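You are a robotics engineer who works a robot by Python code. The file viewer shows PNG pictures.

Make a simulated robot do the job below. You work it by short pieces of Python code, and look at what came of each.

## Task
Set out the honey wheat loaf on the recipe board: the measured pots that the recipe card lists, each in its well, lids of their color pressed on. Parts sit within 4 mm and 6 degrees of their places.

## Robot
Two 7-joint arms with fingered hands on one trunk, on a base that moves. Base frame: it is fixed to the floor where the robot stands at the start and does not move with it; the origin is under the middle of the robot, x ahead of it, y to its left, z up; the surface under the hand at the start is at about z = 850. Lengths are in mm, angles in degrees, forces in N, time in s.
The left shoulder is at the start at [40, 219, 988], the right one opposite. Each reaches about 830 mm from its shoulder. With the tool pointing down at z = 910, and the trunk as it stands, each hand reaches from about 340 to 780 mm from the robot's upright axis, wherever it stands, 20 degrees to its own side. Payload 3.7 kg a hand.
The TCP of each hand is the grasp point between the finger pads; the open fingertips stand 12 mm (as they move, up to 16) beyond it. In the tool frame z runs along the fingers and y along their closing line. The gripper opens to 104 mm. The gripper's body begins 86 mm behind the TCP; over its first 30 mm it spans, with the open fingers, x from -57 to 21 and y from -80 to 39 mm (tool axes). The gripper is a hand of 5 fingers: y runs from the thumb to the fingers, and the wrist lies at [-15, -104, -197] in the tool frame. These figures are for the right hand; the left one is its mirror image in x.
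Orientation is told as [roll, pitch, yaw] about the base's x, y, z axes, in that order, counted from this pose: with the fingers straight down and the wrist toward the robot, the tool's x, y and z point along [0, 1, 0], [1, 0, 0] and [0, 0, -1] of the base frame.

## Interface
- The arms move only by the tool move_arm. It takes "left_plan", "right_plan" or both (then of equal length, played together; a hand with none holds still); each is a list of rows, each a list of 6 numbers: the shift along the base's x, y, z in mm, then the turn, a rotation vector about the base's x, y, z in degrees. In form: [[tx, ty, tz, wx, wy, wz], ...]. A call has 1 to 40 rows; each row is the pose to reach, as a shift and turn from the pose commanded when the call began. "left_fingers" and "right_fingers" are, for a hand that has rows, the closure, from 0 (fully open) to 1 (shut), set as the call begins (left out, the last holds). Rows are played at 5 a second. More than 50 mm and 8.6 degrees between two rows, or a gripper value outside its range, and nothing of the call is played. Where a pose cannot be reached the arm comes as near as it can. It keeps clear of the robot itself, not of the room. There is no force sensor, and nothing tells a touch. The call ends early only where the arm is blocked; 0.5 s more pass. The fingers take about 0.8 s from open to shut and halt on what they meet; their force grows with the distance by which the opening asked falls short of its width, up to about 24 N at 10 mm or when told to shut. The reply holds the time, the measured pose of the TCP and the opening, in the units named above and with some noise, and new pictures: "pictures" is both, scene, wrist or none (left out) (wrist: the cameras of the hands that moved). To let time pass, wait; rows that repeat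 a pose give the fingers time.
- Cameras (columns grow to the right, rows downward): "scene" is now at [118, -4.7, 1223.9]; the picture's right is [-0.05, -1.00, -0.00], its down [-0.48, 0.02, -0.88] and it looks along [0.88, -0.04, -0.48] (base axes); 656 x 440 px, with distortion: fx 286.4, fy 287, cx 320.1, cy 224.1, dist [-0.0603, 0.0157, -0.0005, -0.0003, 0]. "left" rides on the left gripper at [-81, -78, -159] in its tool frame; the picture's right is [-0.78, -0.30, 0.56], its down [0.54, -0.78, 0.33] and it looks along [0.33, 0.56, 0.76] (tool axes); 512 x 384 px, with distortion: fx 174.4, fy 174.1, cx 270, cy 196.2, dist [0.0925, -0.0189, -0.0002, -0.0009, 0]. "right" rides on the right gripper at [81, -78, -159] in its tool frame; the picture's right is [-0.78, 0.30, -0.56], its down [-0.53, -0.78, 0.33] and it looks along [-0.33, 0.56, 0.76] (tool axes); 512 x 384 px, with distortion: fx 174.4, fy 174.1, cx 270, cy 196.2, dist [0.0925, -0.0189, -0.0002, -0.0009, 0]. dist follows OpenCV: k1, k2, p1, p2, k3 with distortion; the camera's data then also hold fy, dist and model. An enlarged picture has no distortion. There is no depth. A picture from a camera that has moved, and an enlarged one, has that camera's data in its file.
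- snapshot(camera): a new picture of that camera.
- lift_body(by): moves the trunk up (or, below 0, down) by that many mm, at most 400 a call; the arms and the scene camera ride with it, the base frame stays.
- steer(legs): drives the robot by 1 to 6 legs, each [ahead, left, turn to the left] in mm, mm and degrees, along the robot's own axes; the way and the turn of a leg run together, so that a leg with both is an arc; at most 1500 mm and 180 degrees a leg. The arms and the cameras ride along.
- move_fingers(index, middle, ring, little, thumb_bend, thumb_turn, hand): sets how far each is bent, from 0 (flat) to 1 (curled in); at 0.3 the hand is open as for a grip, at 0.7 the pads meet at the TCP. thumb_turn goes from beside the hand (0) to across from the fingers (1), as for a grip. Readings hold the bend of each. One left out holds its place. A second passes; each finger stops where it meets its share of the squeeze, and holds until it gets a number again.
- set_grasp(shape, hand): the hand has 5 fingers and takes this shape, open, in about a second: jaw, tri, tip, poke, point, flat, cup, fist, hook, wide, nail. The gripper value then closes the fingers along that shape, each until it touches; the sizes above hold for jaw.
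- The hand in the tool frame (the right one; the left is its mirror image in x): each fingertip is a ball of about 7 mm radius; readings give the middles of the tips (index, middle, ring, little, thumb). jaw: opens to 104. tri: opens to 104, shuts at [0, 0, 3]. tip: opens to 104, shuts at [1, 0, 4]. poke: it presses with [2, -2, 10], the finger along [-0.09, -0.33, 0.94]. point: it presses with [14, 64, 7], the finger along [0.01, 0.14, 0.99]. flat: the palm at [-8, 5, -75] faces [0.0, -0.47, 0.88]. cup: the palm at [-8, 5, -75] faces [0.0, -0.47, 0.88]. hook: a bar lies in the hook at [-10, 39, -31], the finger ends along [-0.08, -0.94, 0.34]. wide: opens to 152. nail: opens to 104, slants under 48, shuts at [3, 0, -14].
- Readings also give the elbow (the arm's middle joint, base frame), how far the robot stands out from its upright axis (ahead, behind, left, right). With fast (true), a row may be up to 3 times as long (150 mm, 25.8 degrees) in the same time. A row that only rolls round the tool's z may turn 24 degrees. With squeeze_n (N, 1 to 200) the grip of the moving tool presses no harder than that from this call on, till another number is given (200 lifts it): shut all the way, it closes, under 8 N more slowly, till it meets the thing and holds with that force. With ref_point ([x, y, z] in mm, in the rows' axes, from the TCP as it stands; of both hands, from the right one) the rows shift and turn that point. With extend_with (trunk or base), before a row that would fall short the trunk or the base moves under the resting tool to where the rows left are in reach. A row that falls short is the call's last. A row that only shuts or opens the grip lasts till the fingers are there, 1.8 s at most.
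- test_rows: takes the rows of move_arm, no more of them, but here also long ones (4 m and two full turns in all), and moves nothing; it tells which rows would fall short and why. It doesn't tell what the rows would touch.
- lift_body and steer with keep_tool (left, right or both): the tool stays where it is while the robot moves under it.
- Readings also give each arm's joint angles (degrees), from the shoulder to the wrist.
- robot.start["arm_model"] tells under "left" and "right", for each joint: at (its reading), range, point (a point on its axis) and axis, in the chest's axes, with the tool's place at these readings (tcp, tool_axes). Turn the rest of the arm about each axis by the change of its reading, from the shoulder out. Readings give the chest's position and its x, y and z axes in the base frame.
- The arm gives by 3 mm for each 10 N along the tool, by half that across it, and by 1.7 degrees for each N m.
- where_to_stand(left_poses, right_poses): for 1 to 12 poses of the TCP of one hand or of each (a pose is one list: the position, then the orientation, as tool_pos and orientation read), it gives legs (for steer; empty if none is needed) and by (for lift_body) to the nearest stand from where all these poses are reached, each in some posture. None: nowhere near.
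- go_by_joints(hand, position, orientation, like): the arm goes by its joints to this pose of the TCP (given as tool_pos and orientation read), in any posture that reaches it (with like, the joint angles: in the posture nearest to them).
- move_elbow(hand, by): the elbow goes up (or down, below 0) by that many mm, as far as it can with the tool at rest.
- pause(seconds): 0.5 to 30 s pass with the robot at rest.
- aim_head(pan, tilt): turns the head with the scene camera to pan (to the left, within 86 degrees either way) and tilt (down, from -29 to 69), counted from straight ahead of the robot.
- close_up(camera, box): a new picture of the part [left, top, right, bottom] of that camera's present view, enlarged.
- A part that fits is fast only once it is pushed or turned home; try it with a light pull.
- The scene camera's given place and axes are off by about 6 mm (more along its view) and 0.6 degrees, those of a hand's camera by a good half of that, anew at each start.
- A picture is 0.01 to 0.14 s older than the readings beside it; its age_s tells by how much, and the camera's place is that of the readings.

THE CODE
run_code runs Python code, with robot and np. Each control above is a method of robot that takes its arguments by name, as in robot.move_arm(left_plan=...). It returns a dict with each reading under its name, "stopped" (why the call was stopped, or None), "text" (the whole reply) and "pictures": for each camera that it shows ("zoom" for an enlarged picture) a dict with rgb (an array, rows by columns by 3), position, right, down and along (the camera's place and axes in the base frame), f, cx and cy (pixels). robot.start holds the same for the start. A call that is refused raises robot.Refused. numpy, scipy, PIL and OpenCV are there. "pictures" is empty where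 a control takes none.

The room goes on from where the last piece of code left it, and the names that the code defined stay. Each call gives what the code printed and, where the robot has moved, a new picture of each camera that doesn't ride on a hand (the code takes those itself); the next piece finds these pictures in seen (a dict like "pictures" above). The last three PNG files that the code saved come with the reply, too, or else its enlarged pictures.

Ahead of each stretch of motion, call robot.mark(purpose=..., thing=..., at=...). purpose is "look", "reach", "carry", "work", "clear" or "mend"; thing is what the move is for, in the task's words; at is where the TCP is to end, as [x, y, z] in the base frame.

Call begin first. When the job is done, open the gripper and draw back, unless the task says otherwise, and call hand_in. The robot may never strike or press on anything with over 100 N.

Request:
begin()

```text
The code runs in /workdir/runs/start0.
time_s: 0.0
left_tool_pos: [404.8, 136.5, 1103.3]
left_orientation: [0.0, 0.2, 0.0]
left_width: 103.7
left_shape: jaw
left_bend: [0.3, 0.3, 0.3, 0.3, 0.3, 0.97]
left_fingertips: [[-6.5, 57.7, 2.8], [11.0, 59.3, 3.7], [27.6, 60.1, -0.2], [43.8, 57.3, -19.9], [0.2, -58.8, 1.6]]
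left_joint angles: [118.7, 34.8, -60.8, 103.0, 88.6, -115.2, 66.1]
left_elbow: [269.7, 388.0, 1126.8]
right_tool_pos: [545.6, -225.2, 1118.4]
right_orientation: [-0.1, 0.1, -0.1]
right_width: 103.6
right_shape: jaw
right_bend: [0.3, 0.3, 0.3, 0.3, 0.3, 0.97]
right_fingertips: [[6.5, 58.3, 3.1], [-11.0, 58.8, 4.5], [-27.9, 58.6, -0.1], [-42.8, 57.4, -19.7], [-0.1, -59.1, 1.6]]
right_joint angles: [121.4, 35.5, -75.5, 71.6, -98.0, 99.1, -145.2]
right_elbow: [266.0, -386.3, 1132.0]
trunk travel left (down, up): [-225.0, 246.0]
robot x, y, heading: [-0.9, 5.9, -0.1]
stands out: [622.0, 428.0, 461.0, 461.0]
chest position: [1.0, 0.8, 987.0]
chest axes: [[1.0, 0.0, -0.0015], [0.0, 1.0, 0.0002], [0.0015, -0.0002, 1.0]]
head pan, tilt: [-2.6, 28.4]
at 0 s; pictures: scene
```

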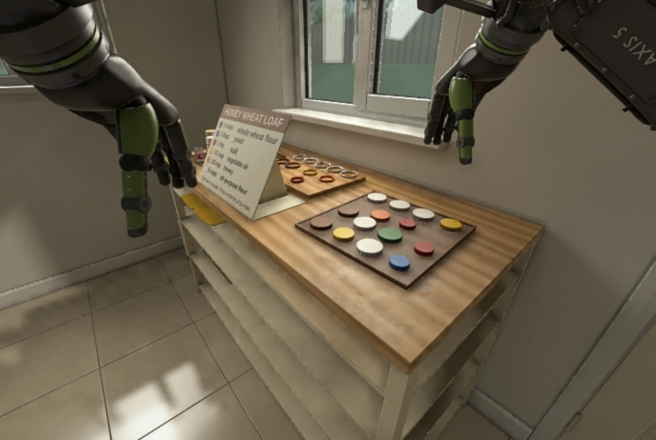

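```python
from PIL import Image
import cv2
print(robot.start.keys())
print({k:v for k,v in robot.start['pictures']['scene'].items() if k!='rgb'})
r=robot.close_up(camera='scene',box=[180,90,320,230]); Image.fromarray(r['pictures']['zoom']['rgb']).save('a.png')
print({k:v for k,v in r['pictures']['zoom'].items() if k!='rgb'}, r['pictures']['zoom']['rgb'].shape)
r=robot.close_up(camera='scene',box=[260,130,380,210]); Image.fromarray(r['pictures']['zoom']['rgb']).save('b.png')
r=robot.close_up(camera='scene',box=[285,175,485,300]); Image.fromarray(r['pictures']['zoom']['rgb']).save('c.png')
print(robot.start['arm_model'])
```

```text
dict_keys(['stopped', 'text', 'time_s', 'left_tool_pos', 'left_orientation', 'left_width', 'left_shape', 'left_bend', 'left_fingertips', 'left_joint angles', 'left_elbow', 'right_tool_pos', 'right_orientation', 'right_width', 'right_shape', 'right_bend', 'right_fingertips', 'right_joint angles', 'right_elbow', 'trunk travel left (down, up)', 'robot x, y, heading', 'stands out', 'chest position', 'chest axes', 'head pan, tilt', 'pictures', 'arm_model'])
{'position': array([ 118. ,   -4.7, 1223.9]), 'right': array([-4.55e-02, -9.99e-01, -2.00e-04]), 'down': array([-0.476 ,  0.0218, -0.8792]), 'along': array([ 0.8783, -0.0399, -0.4765]), 'f': 286.4, 'cx': 320.1, 'cy': 224.1, 'fy': 287.0, 'dist': array([-0.0603,  0.0157, -0.0005, -0.0003,  0.    ]), 'model': 'radial', 'age_s': 0.053}
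{'position': array([ 118. ,   -4.7, 1223.9]), 'right': array([-4.55e-02, -9.99e-01, -2.00e-04]), 'down': array([-0.476 ,  0.0218, -0.8792]), 'along': array([ 0.8783, -0.0399, -0.4765]), 'f': 888.1, 'cx': 550.6, 'cy': 425.1, 'age_s': 0.053} (444, 656, 3)
{'left': {'at': [118.69, 34.82, -60.83, 103.05, 88.57, -115.21, 66.15], 'range': [[-66.0, 170.0], [-23.0, 147.0], [-147.0, 147.0], [2.0, 144.0], [-164.0, 164.0], [-115.0, 115.0], [-172.0, 172.0]], 'point': [[38.5, 150.9, 0.6], [38.5, 219.4, 0.6], [107.0, 273.7, 38.2], [270.8, 386.2, 139.3], [289.0, 316.6, 202.5], [295.9, 151.9, 314.2], [329.1, 151.9, 270.3]], 'axis': [[0.0, -1.0, 0.0002], [-0.4814, 0.0002, 0.8765], [-0.7195, -0.5711, -0.3951], [0.6643, -0.4002, -0.6313], [-0.0348, 0.8271, -0.5609], [-0.7299, -0.4044, -0.5511], [-0.6029, 0.0008, 0.7978]], 'slides': [False, False, False, False, False, False, False], 'tcp': [400.6, 136.7, 117.1], 'tool_axes': [[0.0005, 1.0, -0.0007], [1.0, -0.0005, 0.0013], [0.0013, -0.0007, -1.0]]}, 'right': {'at': [121.37, 35.54, -75.48, 71.6, -97.99, 99.13, -145.17], 'range': [[-66.0, 170.0], [-23.0, 147.0], [-147.0, 147.0], [2.0, 144.0], [-164.0, 164.0], [-115.0, 115.0], [-172.0, 172.0]], 'point': [[38.5, -150.4, 0.7], [38.5, -218.9, 0.7], [104.6, -274.2, 41.1], [265.7, -387.5, 145.6], [328.2, -350.6, 208.1], [437.8, -238.3, 330.7], [471.0, -238.3, 286.8]], 'axis': [[0.0, -1.0, 0.0002], [0.5219, -0.0002, -0.853], [0.6941, -0.5812, 0.4248], [-0.6295, -0.2038, 0.7498], [0.5505, 0.5641, 0.6155], [-0.4555, 0.8207, -0.3448], [0.6034, -0.0001, -0.7975]], 'slides': [False, False, False, False, False, False, False], 'tcp': [542.7, -223.4, 133.6], 'tool_axes': [[0.0, 1.0, -0.0002], [1.0, 0.0, 0.0019], [0.0019, -0.0002, -1.0]]}}
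at 0 s; pictures: a.png, b.png, c.png
```

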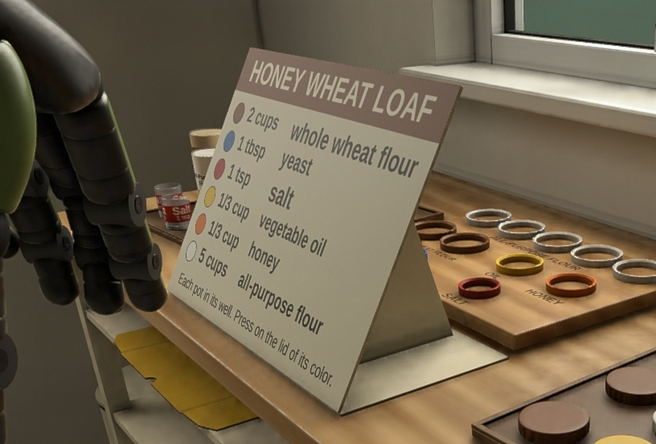

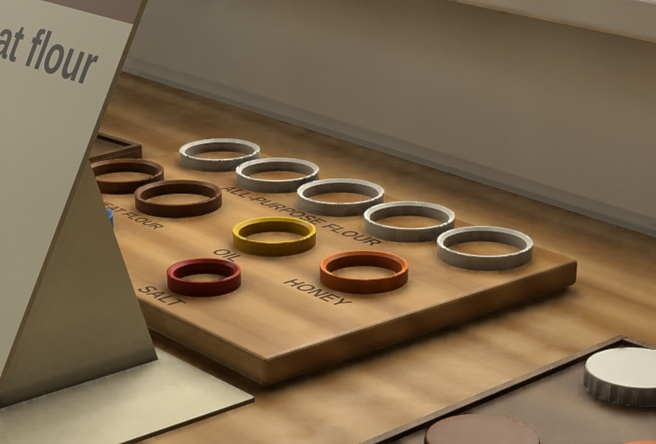

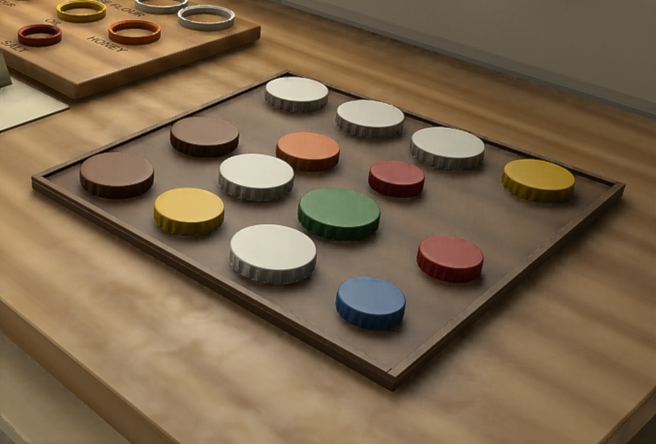

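```python
def ray(p,u,v):
    if 'dist' in p and p.get('dist') is not None:
        K=np.array([[p['f'],0,p['cx']],[0,p.get('fy',p['f']),p['cy']],[0,0,1.]])
        x,y=cv2.undistortPointsIter(np.array([[[u,v]]],float),K,np.array(p['dist']),None,None,(3,100,1e-9))[0,0]
    else:
        x=(u-p['cx'])/p['f']; y=(v-p['cy'])/p.get('fy',p['f'])
    d=np.array(p['along'])+x*np.array(p['right'])+y*np.array(p['down'])
    return np.array(p['position'],float),d/np.linalg.norm(d)
def hit(p,u,v,z):
    o,d=ray(p,u,v); return o+d*(z-o[2])/d[2]
def proj(p,P):
    P=np.atleast_2d(np.array(P,float))-np.array(p['position'])
    c=np.stack([P@p['right'],P@p['down'],P@p['along']],1)
    K=np.array([[p['f'],0,p['cx']],[0,p.get('fy',p['f']),p['cy']],[0,0,1.]])
    d=np.array(p['dist']) if p.get('dist') is not None else np.zeros(5)
    return cv2.projectPoints(c,np.zeros(3),np.zeros(3),K,d)[0][:,0]
np.set_printoptions(precision=1,suppress=True,linewidth=150)
s0=robot.start['pictures']['scene']
for n,uv in dict(near=(409,364),back=(544,226),e1=(300,274),e2=(240,231),e3=(175,187),tr1=(407,287),tr2=(295,226),tr3=(373,193),tr4=(475,229),bd1=(309,198),bd2=(365,180),card1=(252,220),card2=(199,183)).items():
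    print(n,hit(s0,*uv,850))
Image.fromarray(s0['rgb']).resize((1312,880),Image.LANCZOS).save('a.png')
r=robot.close_up(camera='scene',box=[160,110,240,190]); Image.fromarray(r['pictures']['zoom']['rgb']).save('b.png')
r=robot.close_up(camera='scene',box=[150,160,290,260]); Image.fromarray(r['pictures']['zoom']['rgb']).save('c.png')
```

```text
near [ 374.6 -146.1  850. ]
back [ 766.8 -661.   850. ]
e1 [592.1  15.6 850. ]
e2 [778.8 176.6 850. ]
e3 [1116.3  483.1  850. ]
tr1 [ 541.  -194.7  850. ]
tr2 [799.5  32.4 850. ]
tr3 [1022.4 -227.8  850. ]
tr4 [ 760.1 -452.6  850. ]
bd1 [988.7  -7.7 850. ]
bd2 [1153.4 -224.3  850. ]
card1 [840.2 155.  850. ]
card2 [1153.1  406.6  850. ]
at 0 s; pictures: a.png, b.png, c.png
```

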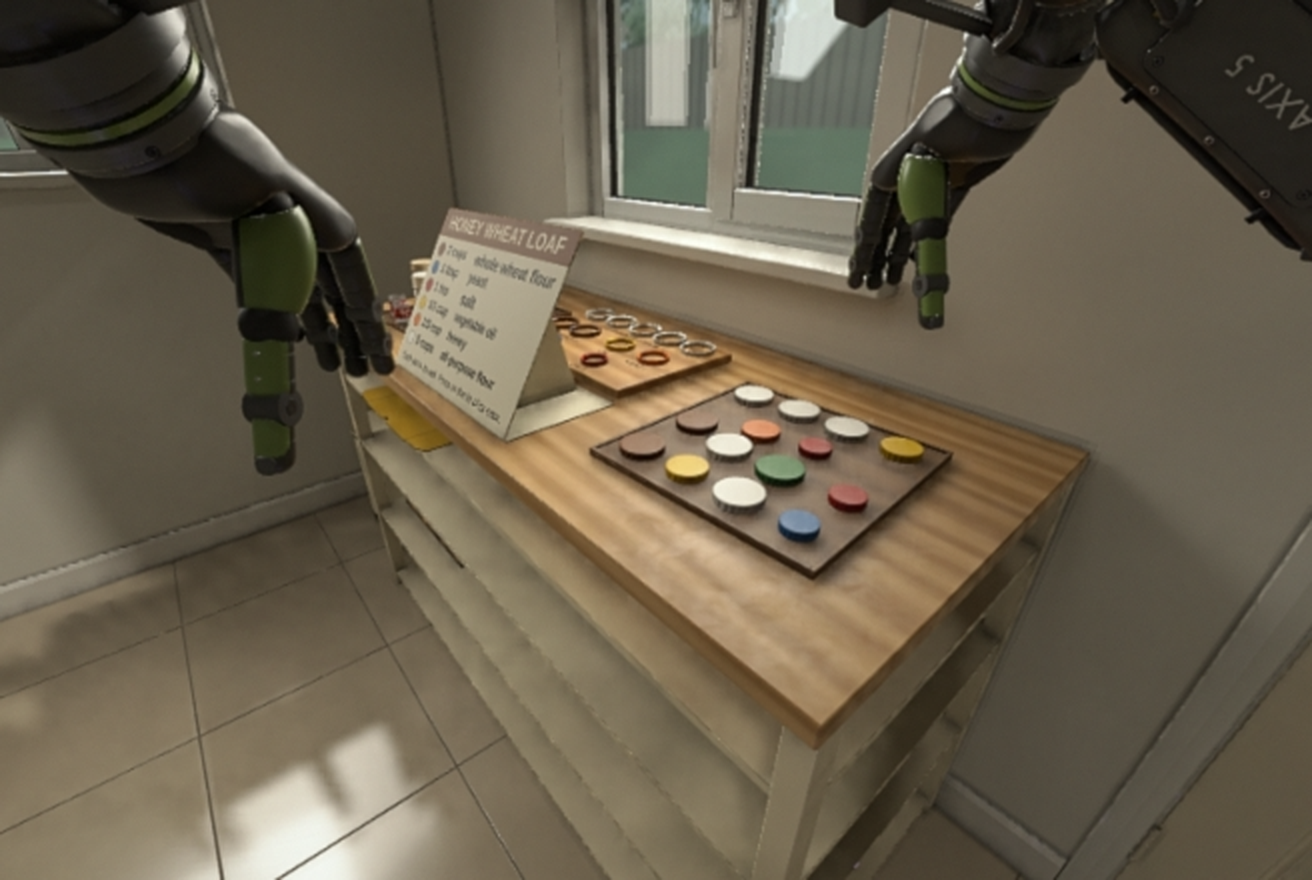

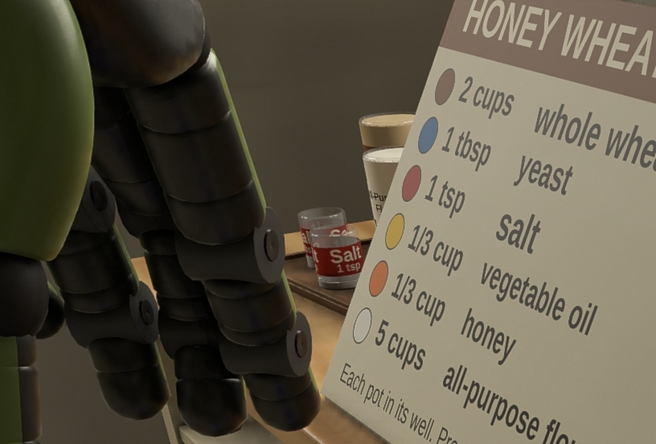

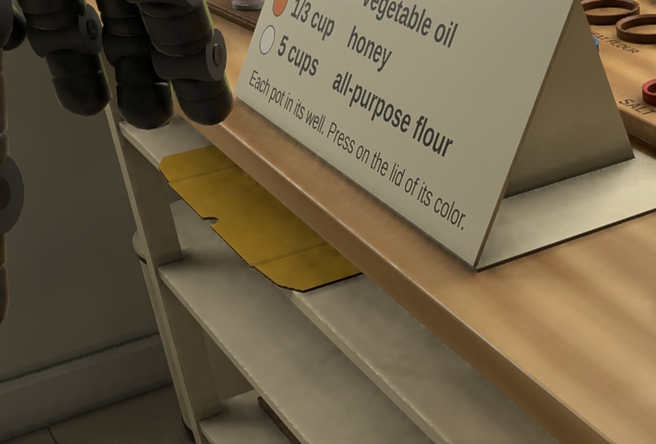

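```python
O=np.array([375,-146,0.]); a=np.radians(40.3); U=np.array([np.cos(a),np.sin(a),0]); W=np.array([np.sin(a),-np.cos(a),0])
def cf(P): P=np.array(P)-O; return np.array([P@W,P@U,P[2]])
o,d=ray(s0,291,117); t=(549-(o-O)@U)/(d@U); print('card top',cf(o+t*d))
print(cf(hit(s0,0,310,0)),cf(hit(s0,183,250,0)),cf(hit(s0,200,290,0)))
robot.mark(purpose='look',thing='floor in front of the counter',at=[405,136,1103])
r=robot.aim_head(pan=55,tilt=38)
```

```text
card top [ 225.3  549.  1111.2]
[-873.8 2063.3    0. ] [ 194.9 1966.4    0. ] [ 106.4 1426.5    0. ]
at 2 s; pictures: scene
```

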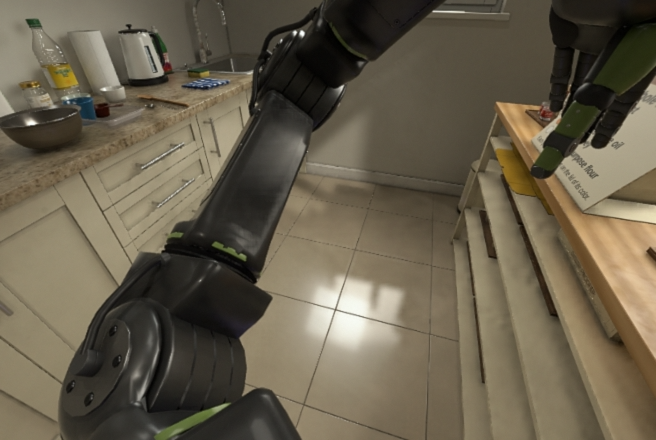

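```python
s1=seen['scene']
for uv in [(0,208),(120,143),(248,78)]:
    print([cf(hit(s1,*uv,z)) for z in (850,900,950)])
for uv in [(496,103),(540,165),(656,335)]:
    print(cf(hit(s1,*uv,850)))
for uv in [(453,240),(462,420),(300,170),(460,195)]:
    print(cf(hit(s1,*uv,0)))
Image.fromarray(s1['rgb']).resize((1312,880),Image.LANCZOS).save('a.png')
print(r['text'])
```

```text
[array([-1210.7,   225.2,   850. ]), array([-1092.3,   181.5,   900. ]), array([-973.8,  137.9,  950. ])]
[array([-1232.4,   607.8,   850. ]), array([-1110.9,   510.8,   900. ]), array([-989.4,  413.7,  950. ])]
[array([-1264.8,  1630.7,   850. ]), array([-1138.8,  1390.8,   900. ]), array([-1012.8,  1150.8,   950. ])]
[  85.1 1442.9  850. ]
[ 63.  777.2 850. ]
[ 43.6 228.1 850. ]
[ 118.6 1456.2    0. ]
[ 57.2 392.1   0. ]
[-1128.5  2118.6     0. ]
[ 230.8 2043.7    0. ]
time_s: 1.7
left_tool_pos: [405.0, 136.3, 1103.4]
left_orientation: [0.0, 0.3, 0.0]
left_width: 103.7
left_shape: jaw
left_bend: [0.3, 0.3, 0.3, 0.3, 0.3, 0.97]
left_fingertips: [[-6.5, 57.7, 2.8], [11.0, 59.3, 3.7], [27.6, 60.1, -0.2], [43.8, 57.3, -19.9], [0.2, -58.8, 1.6]]
left_joint angles: [118.7, 34.8, -60.9, 102.9, 88.6, -115.2, 66.1]
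left_elbow: [273.4, 388.0, 1126.5]
right_tool_pos: [545.8, -225.3, 1118.3]
right_orientation: [-0.1, 0.1, -0.1]
right_width: 103.6
right_shape: jaw
right_bend: [0.3, 0.3, 0.3, 0.3, 0.3, 0.97]
right_fingertips: [[6.5, 58.3, 3.1], [-11.0, 58.8, 4.5], [-27.9, 58.6, -0.1], [-42.8, 57.4, -19.7], [-0.1, -59.1, 1.6]]
right_joint angles: [121.3, 35.5, -75.5, 71.5, -98.0, 99.1, -145.2]
right_elbow: [266.0, -386.3, 1132.0]
trunk travel left (down, up): [-225.0, 246.0]
robot x, y, heading: [-0.9, 5.9, -0.1]
stands out: [622.0, 428.0, 460.0, 461.0]
chest position: [0.9, 0.8, 987.0]
chest axes: [[1.0, 0.0, -0.0015], [0.0, 1.0, 0.0002], [0.0015, -0.0002, 1.0]]
head pan, tilt: [55.0, 38.1]
at 2 s; pictures: a.png
```

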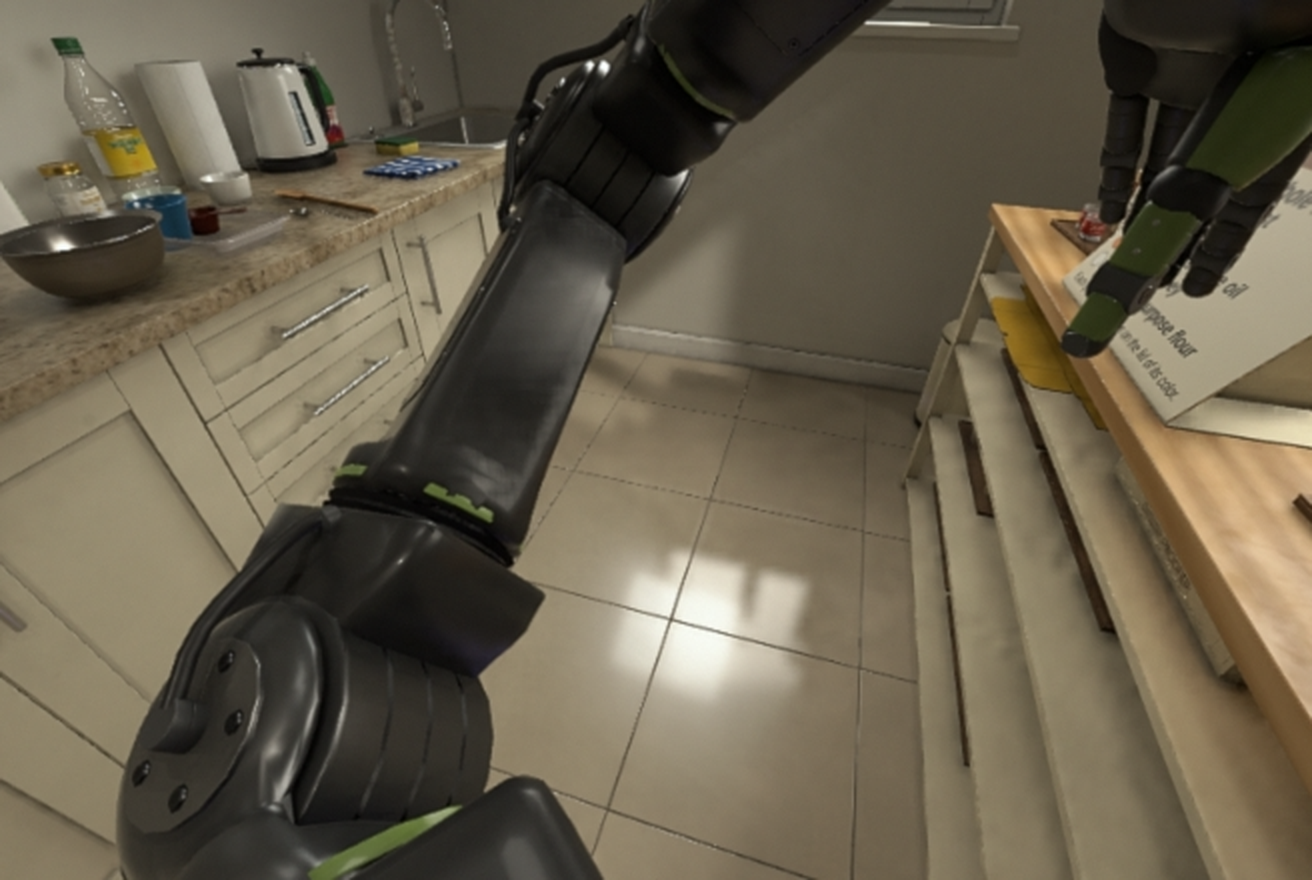

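```python
a=np.radians(37.3); U=np.array([np.cos(a),np.sin(a),0]); W=np.array([np.sin(a),-np.cos(a),0])
robot.mark(purpose='look',thing='pots and recipe board',at=[405,136,1303])
r=robot.lift_body(by=200)
r=robot.aim_head(pan=0,tilt=52)
print(r['text'])
s2=r['pictures']['scene'];Image.fromarray(s2['rgb']).resize((1312,880),Image.LANCZOS).save('a.png')
```

```text
time_s: 6.3
left_tool_pos: [404.5, 136.8, 1302.8]
left_orientation: [0.0, 0.3, 0.0]
left_width: 103.7
left_shape: jaw
left_bend: [0.3, 0.3, 0.3, 0.3, 0.3, 0.97]
left_fingertips: [[-6.5, 57.7, 2.8], [11.0, 59.3, 3.7], [27.6, 60.1, -0.2], [43.8, 57.3, -19.9], [0.2, -58.8, 1.6]]
left_joint angles: [118.8, 34.8, -60.7, 103.0, 88.7, -115.4, 66.2]
left_elbow: [268.8, 389.3, 1326.4]
right_tool_pos: [546.3, -223.1, 1319.5]
right_orientation: [-0.1, 0.1, -0.1]
right_width: 103.6
right_shape: jaw
right_bend: [0.3, 0.3, 0.3, 0.3, 0.3, 0.97]
right_fingertips: [[6.5, 58.3, 3.1], [-11.0, 58.8, 4.5], [-27.9, 58.6, -0.1], [-42.8, 57.4, -19.7], [-0.1, -59.1, 1.6]]
right_joint angles: [121.6, 35.6, -75.5, 71.7, -97.8, 99.3, -145.1]
right_elbow: [265.1, -386.6, 1331.3]
trunk travel left (down, up): [-425.0, 46.0]
robot x, y, heading: [-0.9, 5.9, -0.1]
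stands out: [622.0, 326.0, 460.0, 462.0]
chest position: [3.6, -0.5, 1186.6]
chest axes: [[1.0, 0.0, -0.0024], [0.0, 1.0, 0.0002], [0.0024, -0.0002, 1.0]]
head pan, tilt: [0.1, 51.9]
at 6 s; pictures: scene, a.png
```

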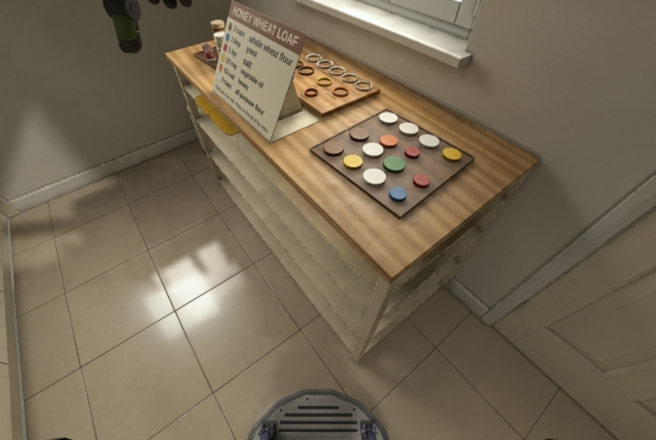

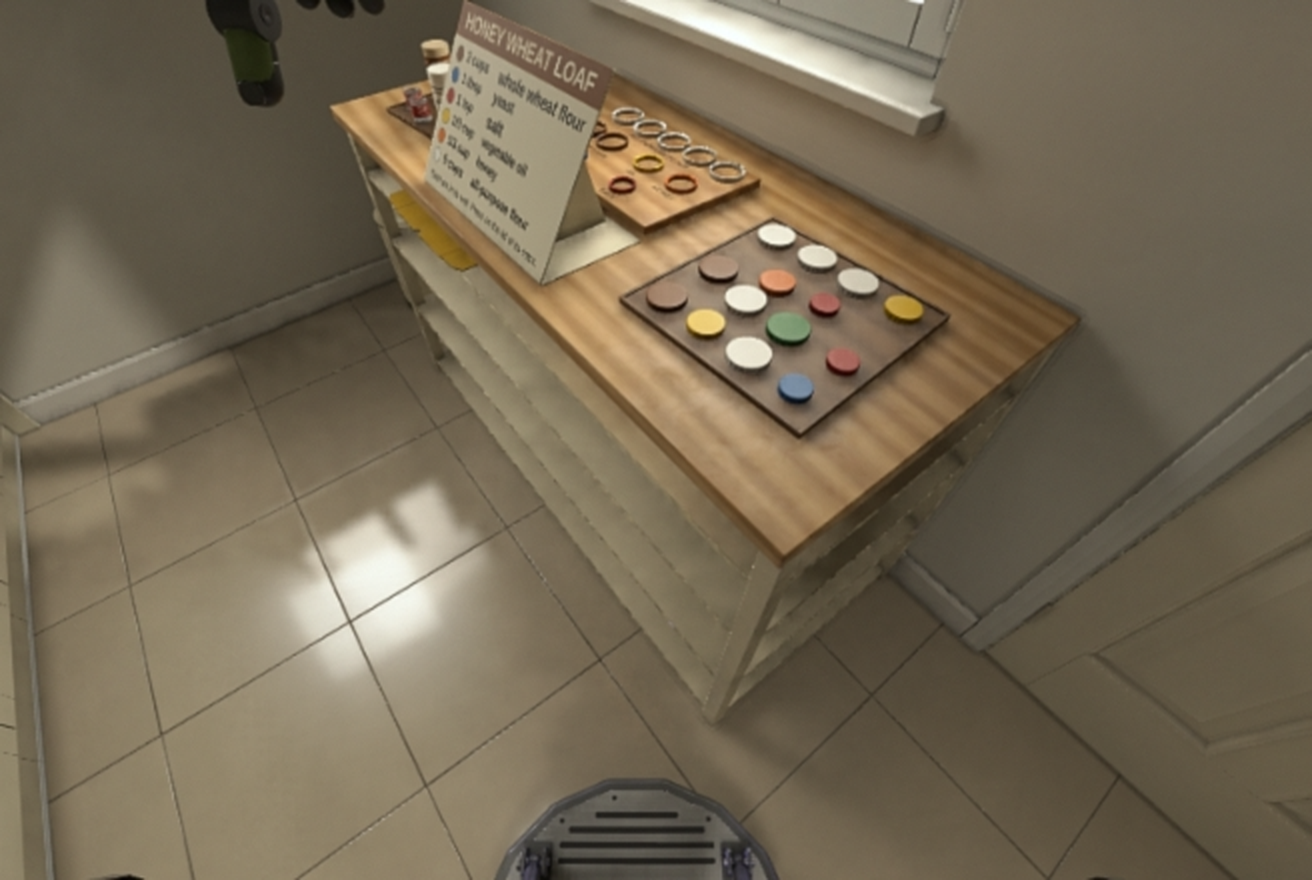

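```python
def tri(obs):
    A=np.zeros((3,3));b=np.zeros(3)
    for p,u,v in obs:
        o,d=ray(p,u,v); M=np.eye(3)-np.outer(d,d); A+=M;b+=M@o
    return np.linalg.solve(A,b)
for z in (200,300,400): print(hit(s2,319,389,z),hit(s2,248,438,z),hit(s2,389,438,z))
print('corner',tri([(s0,409,364),(s2,391,278)]), 'back',tri([(s0,544,226),(s2,539,159)]),'tray',tri([(s0,407,287),(s2,400,217)]))
print('cardtop',cf(tri([(s0,291,117),(s2,306,35)])),cf(tri([(s0,225,104),(s2,232.5,1)])))
for n,uv in dict(near=(391,278),back=(539,159),far=(166,53),tr1=(400,217),tr2=(310,150),tr3=(387,110),tr4=(474,158),bd1=(322,116),bd2=(379,93),card1=(271,141),card2=(212,91),card3=(319,120)).items():
    print(n,hit(s2,*uv,850),cf(hit(s2,*uv,850)))
print(cf(hit(s2,357,360,0)),cf(hit(s2,219,180,0)),cf(hit(s2,25,420,0)),cf(hit(s2,10,220,0)))
```

```text
[259.1   4.2 200. ] [107.1 244.7 200. ] [ 107.7 -234.   200. ]
[245.8   3.9 300. ] [106.7 224.  300. ] [ 107.2 -214.3  300. ]
[232.6   3.5 400. ] [106.2 203.4 400. ] [ 106.7 -194.6  400. ]
corner [ 387.7 -152.9  831.1] back [ 763.5 -655.4  852.7] tray [ 543.5 -195.2  848. ]
cardtop [ 202.3  569.2 1109.7] [ 178.4  954.6 1118.5]
near [ 378.2 -147.4  850. ] [  3.    1.7 850. ]
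back [ 768.1 -657.8  850. ] [645.3   2.6 850. ]
far [1541.5  729.9  850. ] [  10.2 1458.7  850. ]
tr1 [ 542.1 -194.   850. ] [139.4 103.9 850. ]
tr2 [800.  31. 850.] [116.7 445.3 850. ]
tr3 [1025.6 -233.2  850. ] [463.6 464.7 850. ]
tr4 [ 768.2 -455.5  850. ] [484.5 125.3 850. ]
bd1 [984.9  -5.4 850. ] [257.7 570.3 850. ]
bd2 [1145.2 -220.8  850. ] [526.3 567.4 850. ]
card1 [844.9 152.7 850. ] [ 47.1 554.8 850. ]
card2 [1165.1  415.9  850. ] [ 31.9 969.  850. ]
card3 [960.4   4.7 850. ] [234.9 557.  850. ]
[33.6  9.8  0. ] [  42.6 1474.5    0. ] [-1230.2   652.      0. ] [-1223.7  1984.7     0. ]
at 6 s; pictures: none, as the robot has not moved
```

```python
a=np.radians(37.05); U=np.array([np.cos(a),np.sin(a),0]); W=np.array([np.sin(a),-np.cos(a),0]); O=np.array([378,-147,0.])
def bf(p): return O+W*p[0]+U*p[1]+np.array([0,0,p[2]])
HD=np.degrees(a)-90
def goto_leg(r,w,u,hd=0):
    x,y,h=r['robot x, y, heading']; T=bf([w,u,0])-np.array([x,y,0]); dth=np.radians(HD+hd-h); hh=np.radians(h)+dth/2
    k=1 if abs(dth)<1e-6 else (dth/2)/np.sin(dth/2)
    return [float(k*(T[0]*np.cos(hh)+T[1]*np.sin(hh))),float(k*(-T[0]*np.sin(hh)+T[1]*np.cos(hh))),float(np.degrees(dth))]
def rob(r):
    x,y,h=r['robot x, y, heading']; return np.r_[cf([x,y,0])[:2],h-HD]
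print(rob(r))
robot.mark(purpose='reach',thing='measured pots',at=bf([75,1210,1303]).tolist())
leg=goto_leg(r,-370,90); print(leg)
r=robot.steer(legs=[leg]); print(rob(r),r['stopped'])
if r['stopped'] is None:
    r=robot.steer(legs=[goto_leg(r,-320,1080)]); print(rob(r),r['stopped'])
print(r['text'])
s3=r['pictures']['scene'];Image.fromarray(s3['rgb']).resize((1312,880),Image.LANCZOS).save('a.png')
```

```text
[-350.3 -210.3   52.9]
[120.22812859804581, 287.7562207229097, -52.85]
[-362.7   85.1    0.2] None
[-319.4 1083.9   -0.1] None
time_s: 15.7
left_tool_pos: [1402.0, 520.0, 1304.0]
left_orientation: [0.1, 0.2, -53.2]
left_width: 103.7
left_shape: jaw
left_bend: [0.3, 0.3, 0.3, 0.3, 0.3, 0.97]
left_fingertips: [[-6.5, 57.7, 2.8], [11.0, 59.3, 3.7], [27.6, 60.1, -0.2], [43.8, 57.3, -19.9], [0.2, -58.8, 1.6]]
left_joint angles: [118.9, 34.7, -60.7, 103.0, 88.7, -115.4, 66.2]
left_elbow: [1523.9, 770.7, 1327.5]
right_tool_pos: [1200.1, 190.8, 1318.0]
right_orientation: [0.0, 0.1, -53.1]
right_width: 103.6
right_shape: jaw
right_bend: [0.3, 0.3, 0.3, 0.3, 0.3, 0.97]
right_fingertips: [[6.5, 58.3, 3.1], [-11.0, 58.8, 4.5], [-27.9, 58.6, -0.1], [-42.8, 57.4, -19.7], [-0.1, -59.1, 1.6]]
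right_joint angles: [121.5, 35.6, -75.5, 71.7, -97.9, 99.2, -145.1]
right_elbow: [899.9, 315.4, 1330.1]
trunk travel left (down, up): [-424.0, 47.0]
robot x, y, heading: [1050.6, 761.0, -53.1]
stands out: [623.0, 326.0, 461.0, 461.0]
chest position: [1052.3, 759.2, 1186.6]
chest axes: [[0.6, -0.8, -0.0023], [0.8, 0.6, -0.0001], [0.0014, -0.0018, 1.0]]
head pan, tilt: [0.1, 51.9]
at 16 s; pictures: scene, a.png
```

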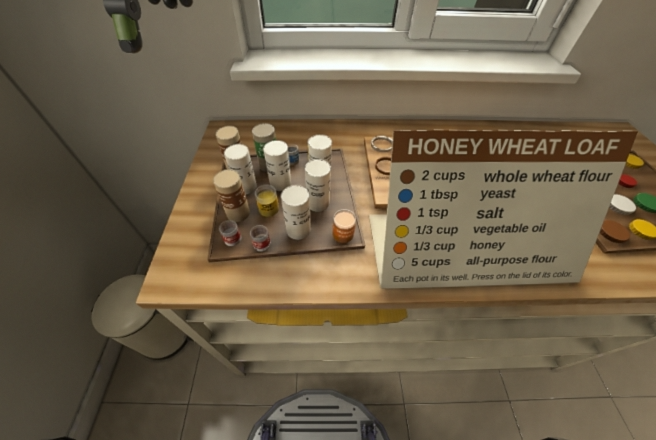

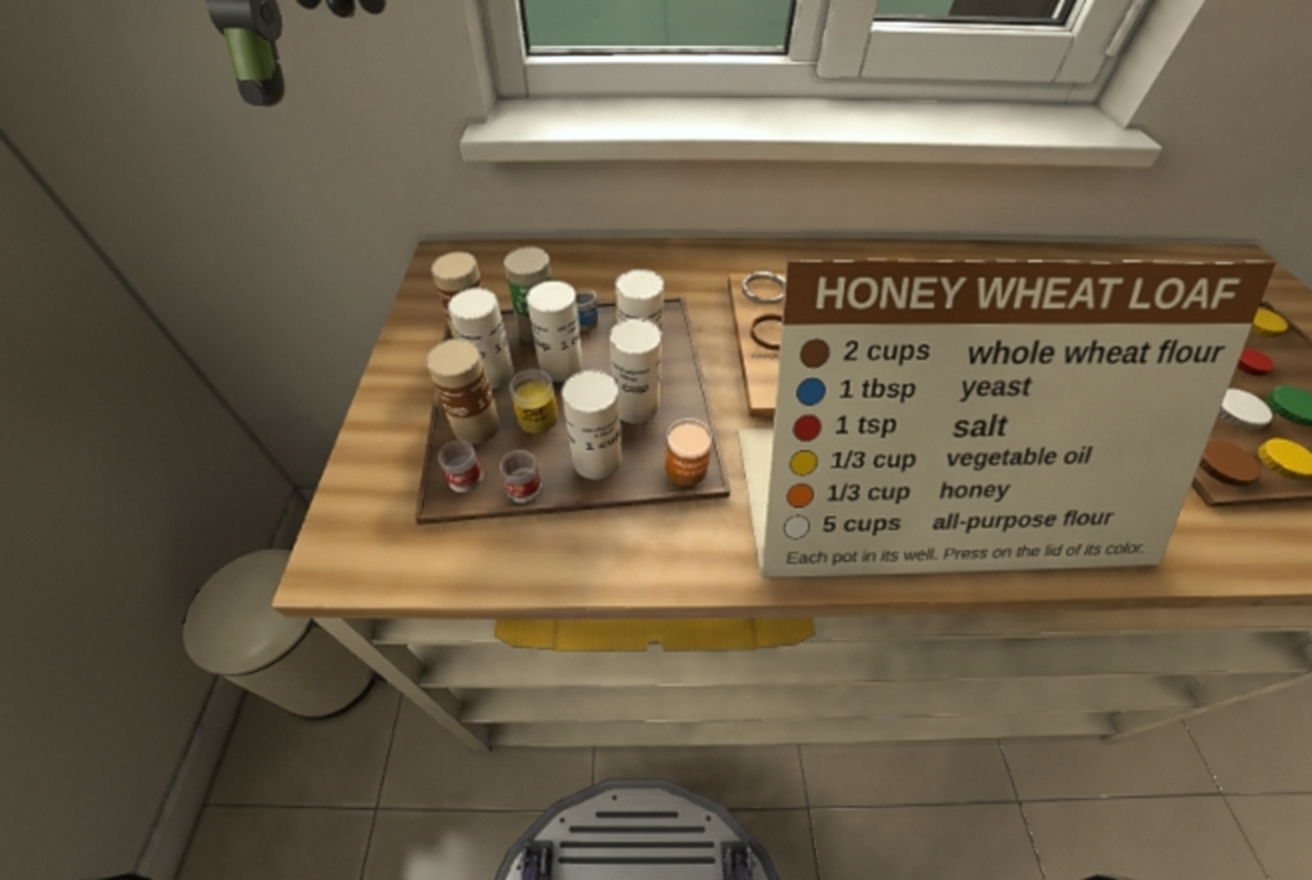

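```python
def zoom(box,name=None,cam='scene'):
    z=robot.close_up(camera=cam,box=box)['pictures']['zoom']
    if name: Image.fromarray(z['rgb']).save(name)
    return z
z1=zoom([205,115,340,205],'a.png'); z2=zoom([205,175,325,265],'b.png'); z3=zoom([270,160,390,255],'c.png')
print(z1['rgb'].shape,z2['rgb'].shape,z3['rgb'].shape)
```

```text
(444, 656, 3) (444, 656, 3) (444, 656, 3)
at 16 s; pictures: a.png, b.png, c.png
```

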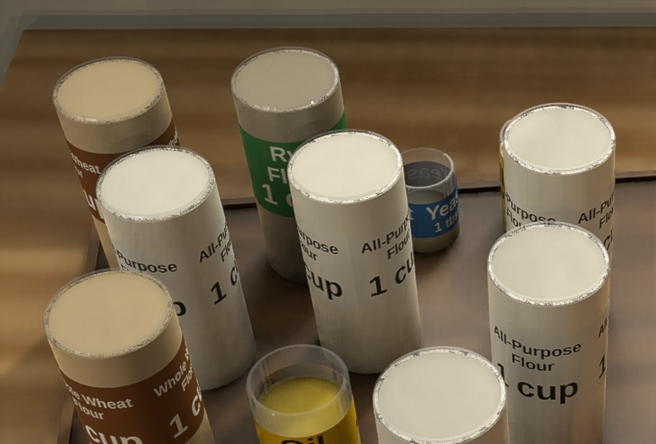

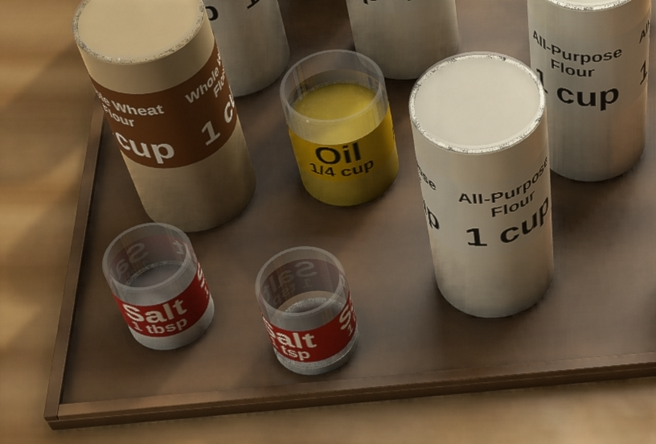

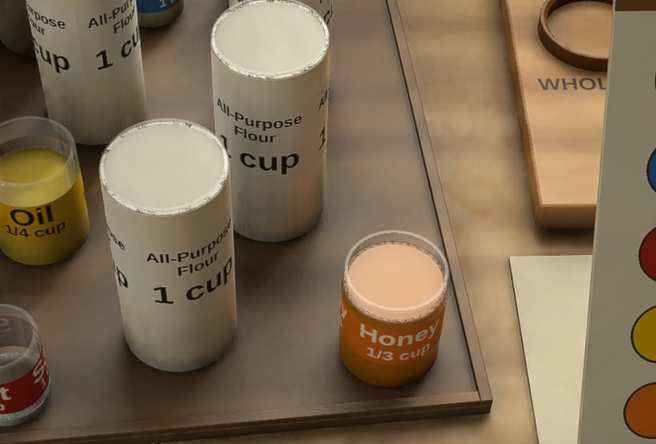

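```python
def h2(p,u,v,z): return cf(hit(p,(u+.5)/2-.5,(v+.5)/2-.5,z))
for n,uv in dict(A1=(628,116),A2=(650,128),A3=(674,142),A4=(700,156),A5=(728,172),B2=(611,141),oil=(648,162),honey=(681,183),salt=(622,185)).items():
    print(n,h2(s2,*uv,875))
for n,uv in dict(edgeL=(274,605),edgeR=(1300,604),backL=(418,242),backR=(1255,245),cardL=(762,575),cardR=(1158,565),foot=(738,431),bdFL=(752,415),t1=(417,521),t2=(728,496),t3=(682,299)).items():
    print(n,h2(s3,*uv,850))
print('A1',h2(s3,764,286,875),'B1',h2(s3,771,329,875))
def t2(obs): return cf(tri([(p,(u+.5)/2-.5,(v+.5)/2-.5) for p,u,v in obs]))
print('A1',t2([(s2,628,116),(s3,764,286)]))
print('cardTL',t2([(s2,465,2),(s3,788,261)]),'cardTR',t2([(s2,613,70),(s3,1273,263)]))
print('cardBL',t2([(s2,424,182),(s3,762,575)]),'cardBR',t2([(s2,541,282),(s3,1158,565)]))
print('sill',t2([(s2,923,118),(s3,1160,148)]),t2([(s2,914,137),(s3,1151,165)]))
print('corner',t2([(s2,331,106),(s3,274,605)]))
# pots: top centre, bottom front
for n,(p,top,l,rr,bot) in dict(AP1=(z2,(478,101),(409,101),(547,101),(495,318)),salt=(z2,(300,282),(255,282),(346,282),(316,375)),honey=(z3,(396,268),(344,268),(447,268),(388,387)),oil=(z2,(332,86),(280,86),(385,86),(347,207))).items():
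    B=cf(hit(p,*bot,853)); print(n,B)
    for z in (890,900,920,940,960,980,1000):
        print('   ',z,cf(hit(p,*top,z)),round(np.linalg.norm(hit(p,*l,z)-hit(p,*rr,z)),1))
```

```text
A1 [475.1 920.9 875. ]
A2 [476. 845. 875.]
A3 [474.5 764.5 875. ]
A4 [476.4 687.6 875. ]
A5 [476.1 607.9 875. ]
B2 [376.7 843.7 875. ]
oil [380.8 727.6 875. ]
honey [379.2 627.5 875. ]
salt [289.7 685.4 875. ]
edgeL [   2.7 1451.3  850. ]
edgeR [ -3.7 405.4 850. ]
backL [ 641.8 1458.5  850. ]
backR [654.5  -7.1 850. ]
cardL [ 37.2 960.4 850. ]
cardR [ 42.2 532.7 850. ]
foot [227.4 965.1 850. ]
bdFL [253.2 944.8 850. ]
t1 [ 100.9 1328.   850. ]
t2 [133.2 986.3 850. ]
t3 [ 483.9 1021.3  850. ]
A1 [482.3 902.3 875. ] B1 [386.5 906.1 875. ]
A1 [466.  906.3 884. ]
cardTL [ 177.6  966.  1118.5] cardTR [ 185.2  548.3 1119.8]
cardBL [ 28.2 962.6 855.9] cardBR [ 36.1 543.5 860. ]
sill [ 601.4  335.9 1033.3] [ 595.8  336.2 1008.8]
corner [  -1.7 1447.   855.8]
AP1 [ 153.3 1132.6  853. ]
    890 [ 256.3 1143.2  890. ] 67.3
    900 [ 246.8 1142.1  900. ] 66.0
    920 [ 227.7 1139.7  920. ] 63.3
    940 [ 208.6 1137.3  940. ] 60.6
    960 [ 189.5 1135.   960. ] 57.9
    980 [ 170.4 1132.6  980. ] 55.1
    1000 [ 151.3 1130.3 1000. ] 52.4
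salt [ 122.2 1211.7  853. ]
    890 [ 146.9 1215.9  890. ] 40.0
    900 [ 139.6 1213.2  900. ] 39.2
    920 [ 124.9 1208.   920. ] 37.6
    940 [ 110.2 1202.7  940. ] 36.0
    960 [  95.5 1197.4  960. ] 34.4
    980 [  80.9 1192.1  980. ] 32.8
    1000 [  66.2 1186.8 1000. ] 31.2
honey [ 144.2 1032.3  853. ]
    890 [ 188.2 1028.5  890. ] 49.6
    900 [ 180.  1029.7  900. ] 48.6
    920 [ 163.7 1031.9  920. ] 46.6
    940 [ 147.3 1034.2  940. ] 44.6
    960 [ 131.  1036.4  960. ] 42.6
    980 [ 114.6 1038.7  980. ] 40.6
    1000 [  98.3 1041.  1000. ] 38.6
oil [ 219.9 1208.5  853. ]
    890 [ 266.6 1215.7  890. ] 51.7
    900 [ 256.9 1213.   900. ] 50.7
    920 [ 237.4 1207.8  920. ] 48.6
    940 [ 217.9 1202.5  940. ] 46.5
    960 [ 198.4 1197.2  960. ] 44.4
    980 [ 178.8 1191.9  980. ] 42.3
    1000 [ 159.3 1186.6 1000. ] 40.3
at 16 s; pictures: none, as the robot has not moved
```

```python
pl=robot.snapshot(camera='left')['pictures']['left']; pr=robot.snapshot(camera='right')['pictures']['right']
Image.fromarray(pl['rgb']).resize((1024,768),Image.LANCZOS).save('a.png');Image.fromarray(pr['rgb']).resize((1024,768),Image.LANCZOS).save('b.png')
t=robot.test_rows(left_plan=[[*(W*100+np.array([0,0,-200])).tolist(),0,0,0]])
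print(t)
t=robot.test_rows(left_plan=[[*(W*500+np.array([0,0,-300])).tolist(),0,0,0]])
print(t['text'])
```

```text
{'stopped': None, 'text': 'every row is in reach\nleft fingertips at the last pose, as now bent (base frame): [[1492.0, 392.0, 1101.0], [1506.0, 401.0, 1100.0], [1521.0, 410.0, 1104.0], [1531.0, 422.0, 1123.0], [1427.0, 489.0, 1102.0]]', 'every row is in reach': '', 'left fingertips at the last pose, as now bent (base frame)': [[1492.0, 392.0, 1101.0], [1506.0, 401.0, 1100.0], [1521.0, 410.0, 1104.0], [1531.0, 422.0, 1123.0], [1427.0, 489.0, 1102.0]], 'pictures': {}}
left hand would fall short: row 1 (row 1: the arm is stretched; short by 189.0 mm and 0.0 degrees; no clear posture reaches the last pose from here; it does with the base 200.0 mm ahead and 0.0 to the left; with extend_with the robot looks for a place from which the rows are in reach)
left fingertips at the last pose, as now bent (base frame): [[1733.0, 72.0, 1001.0], [1747.0, 82.0, 1000.0], [1762.0, 91.0, 1004.0], [1772.0, 103.0, 1023.0], [1668.0, 170.0, 1002.0]]
at 16 s; pictures: scene, a.png, b.png
```

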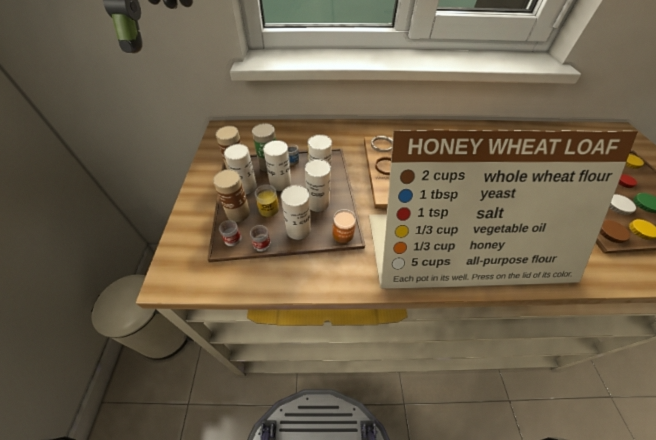

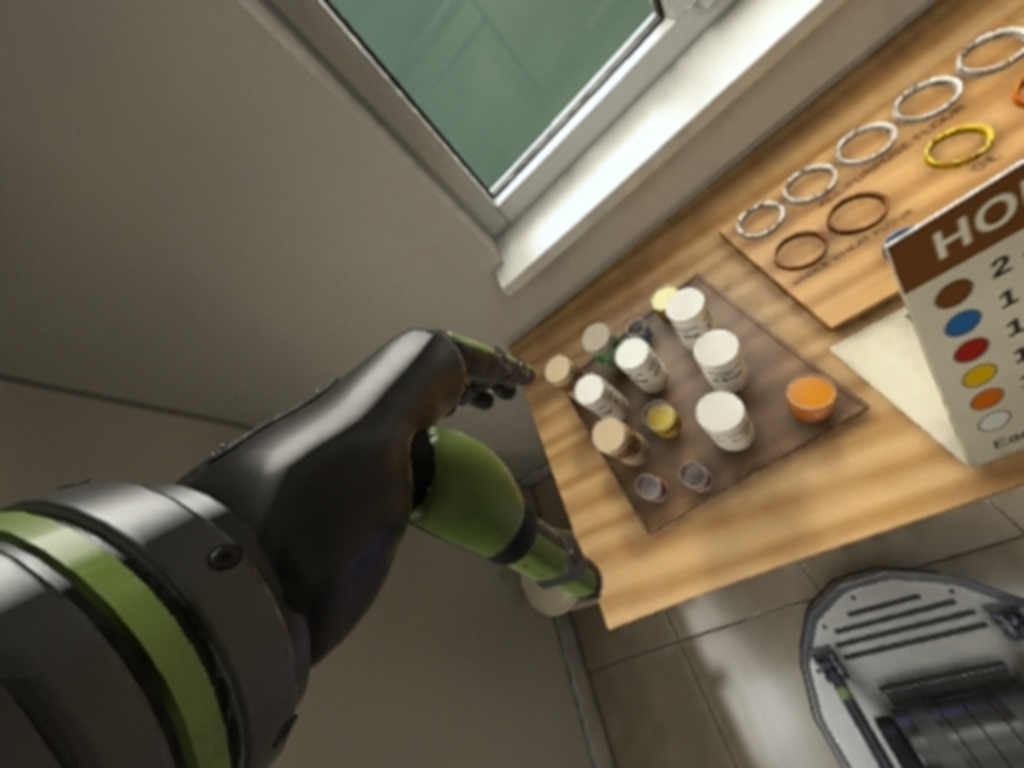

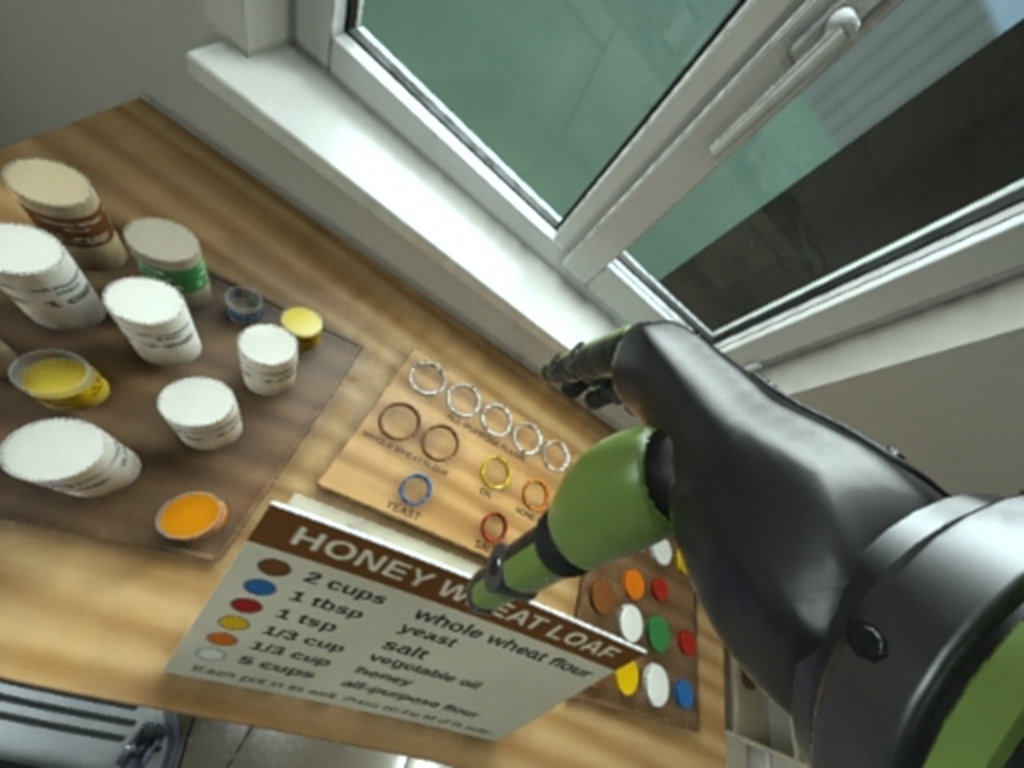

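```python
zb=zoom([155,165,305,285],'a.png','right'); zo=zoom([105,135,180,195],'b.png','right'); zl=zoom([310,125,385,185],'c.png','left')
print(zb['rgb'].shape, zb['position'], cf(zb['position']))
```

```text
(384, 512, 3) [1217.8  301.5 1477.4] [ 148.   940.5 1477.4]
at 16 s; pictures: a.png, b.png, c.png
```

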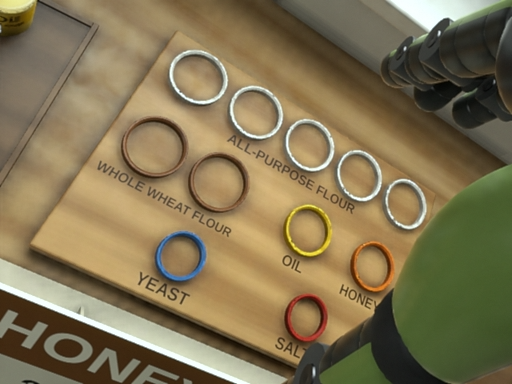

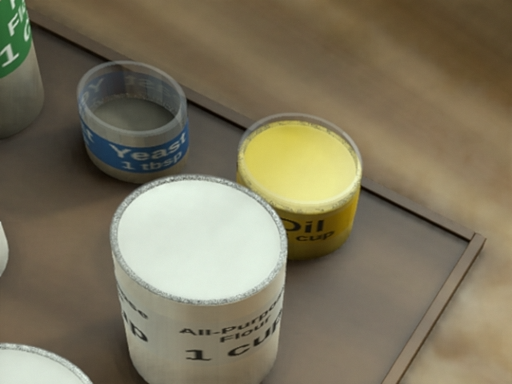

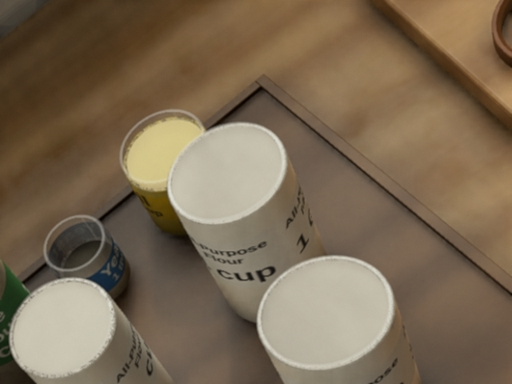

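```python
def q(p,u,v): return (p,(u+.5)/2-.5,(v+.5)/2-.5)
pots={
 'AP1':[(z2,478,101),q(pl,722,414),q(pr,56,446)],
 'AP2':[(z1,548,262),q(pl,717,349),q(pr,196,401),(zl,325,311)],
 'AP3':[(z1,558,134),(zo,199,239),(zl,228,173)],
 'AP4':[(z1,346,166),(zl,62,326),q(pr,141,300)],
 'AP5':[(z1,156,183),q(pl,591,389),q(pr,22,250)],
 'WW1':[(z1,108,314),q(pl,610,436)],
 'WW2':[(z1,108,91),q(pl,558,370),q(pr,47,183)],
 'rye':[(z1,285,79),q(pl,596,337),q(pr,161,241)],
 'yeast':[(z1,423,169),(zo,132,98),(zl,76,244)],
 'oil':[(zo,300,163),(zl,164,150)],
 'oil4':[(z2,332,86),q(pl,659,414),q(pr,47,375)],
 'honey':[(z3,396,268),q(pl,812,395),q(pr,187,516)],
 'salt':[(z2,300,282),q(pl,695,475)],
 'saltT':[(z2,148,256),q(pl,649,486)]}
for n,ob in pots.items():
    P=tri(ob); print(n,cf(P),[np.round(np.linalg.norm(np.cross(P-ray(*o)[0],ray(*o)[1])),1) for o in ob])
wl=dict(A1=(198,77),A2=(256,112),A3=(309,145),A4=(359,175),A5=(405,204),B1=(154,146),B2=(219,181),oil=(308,230),honey=(373,265),yeast=(181,255),salt=(306,317))
for n,uv in wl.items(): print(n,cf(hit(zb,*uv,875)))
print(cf(tri([(zb,198,77),q(pl,761,218),q(s3,764,286)])),cf(tri([(zb,308,230),q(pl,959,145)])),cf(tri([(zb,154,146),q(pl,801,250),q(s3,771,329)])))
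print('cardTL',cf(tri([q(pr,272,503),q(pl,887,245),q(s3,788,261)])),'TR',cf(tri([q(pr,646,651),q(s3,1273,263)])))
print('tray',cf(tri([(zo,485,237),(zl,263,75),q(s3,682,299)])))
print('sill',cf(tri([q(pr,186,53),q(pl,497,272),q(s3,461,143)])))
```

```text
AP1 [ 169.7 1128.8  979. ] [np.float64(4.0), np.float64(5.2), np.float64(3.1)]
AP2 [ 248.  1084.4  982.2] [np.float64(4.5), np.float64(2.9), np.float64(2.0), np.float64(2.0)]
AP3 [ 338.  1079.7  982.6] [np.float64(5.0), np.float64(2.6), np.float64(3.6)]
AP4 [ 316.6 1181.   982.3] [np.float64(3.5), np.float64(3.5), np.float64(1.0)]
AP5 [ 308.  1267.8  977. ] [np.float64(6.1), np.float64(5.1), np.float64(2.3)]
WW1 [ 210.9 1270.3  987.5] [np.float64(4.0), np.float64(4.0)]
WW2 [ 378.4 1305.4  979.3] [np.float64(4.7), np.float64(4.3), np.float64(1.8)]
rye [ 386.1 1217.1  981.5] [np.float64(4.8), np.float64(3.6), np.float64(1.6)]
yeast [ 406.5 1155.5  910.6] [np.float64(3.9), np.float64(2.0), np.float64(3.8)]
oil [ 418.4 1087.4  917.4] [np.float64(1.6), np.float64(1.6)]
oil4 [ 227.9 1199.9  929.1] [np.float64(5.3), np.float64(3.6), np.float64(1.8)]
honey [ 154.8 1030.   928. ] [np.float64(3.5), np.float64(2.9), np.float64(2.6)]
salt [ 125.9 1203.7  920.1] [np.float64(4.4), np.float64(4.4)]
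saltT [ 140.4 1269.4  918.9] [np.float64(4.5), np.float64(4.5)]
A1 [468.7 898.7 875. ]
A2 [469.7 821.1 875. ]
A3 [469.5 743.8 875. ]
A4 [470.7 665.9 875. ]
A5 [470.1 588.2 875. ]
B1 [372.1 899.5 875. ]
B2 [373.3 821.7 875. ]
oil [374.  702.8 875. ]
honey [375.4 606.1 875. ]
yeast [286.3 820.8 875. ]
salt [286.2 666.4 875. ]
[459.2 902.6 890.8] [372.6 703.4 877.4] [364.6 904.7 891.6]
cardTL [ 177.7  962.9 1121.5] TR [ 186.4  545.5 1122.3]
tray [ 463.  1017.4  864.5]
sill [ 582.5 1316.6 1049.2]
at 16 s; pictures: none, as the robot has not moved
```

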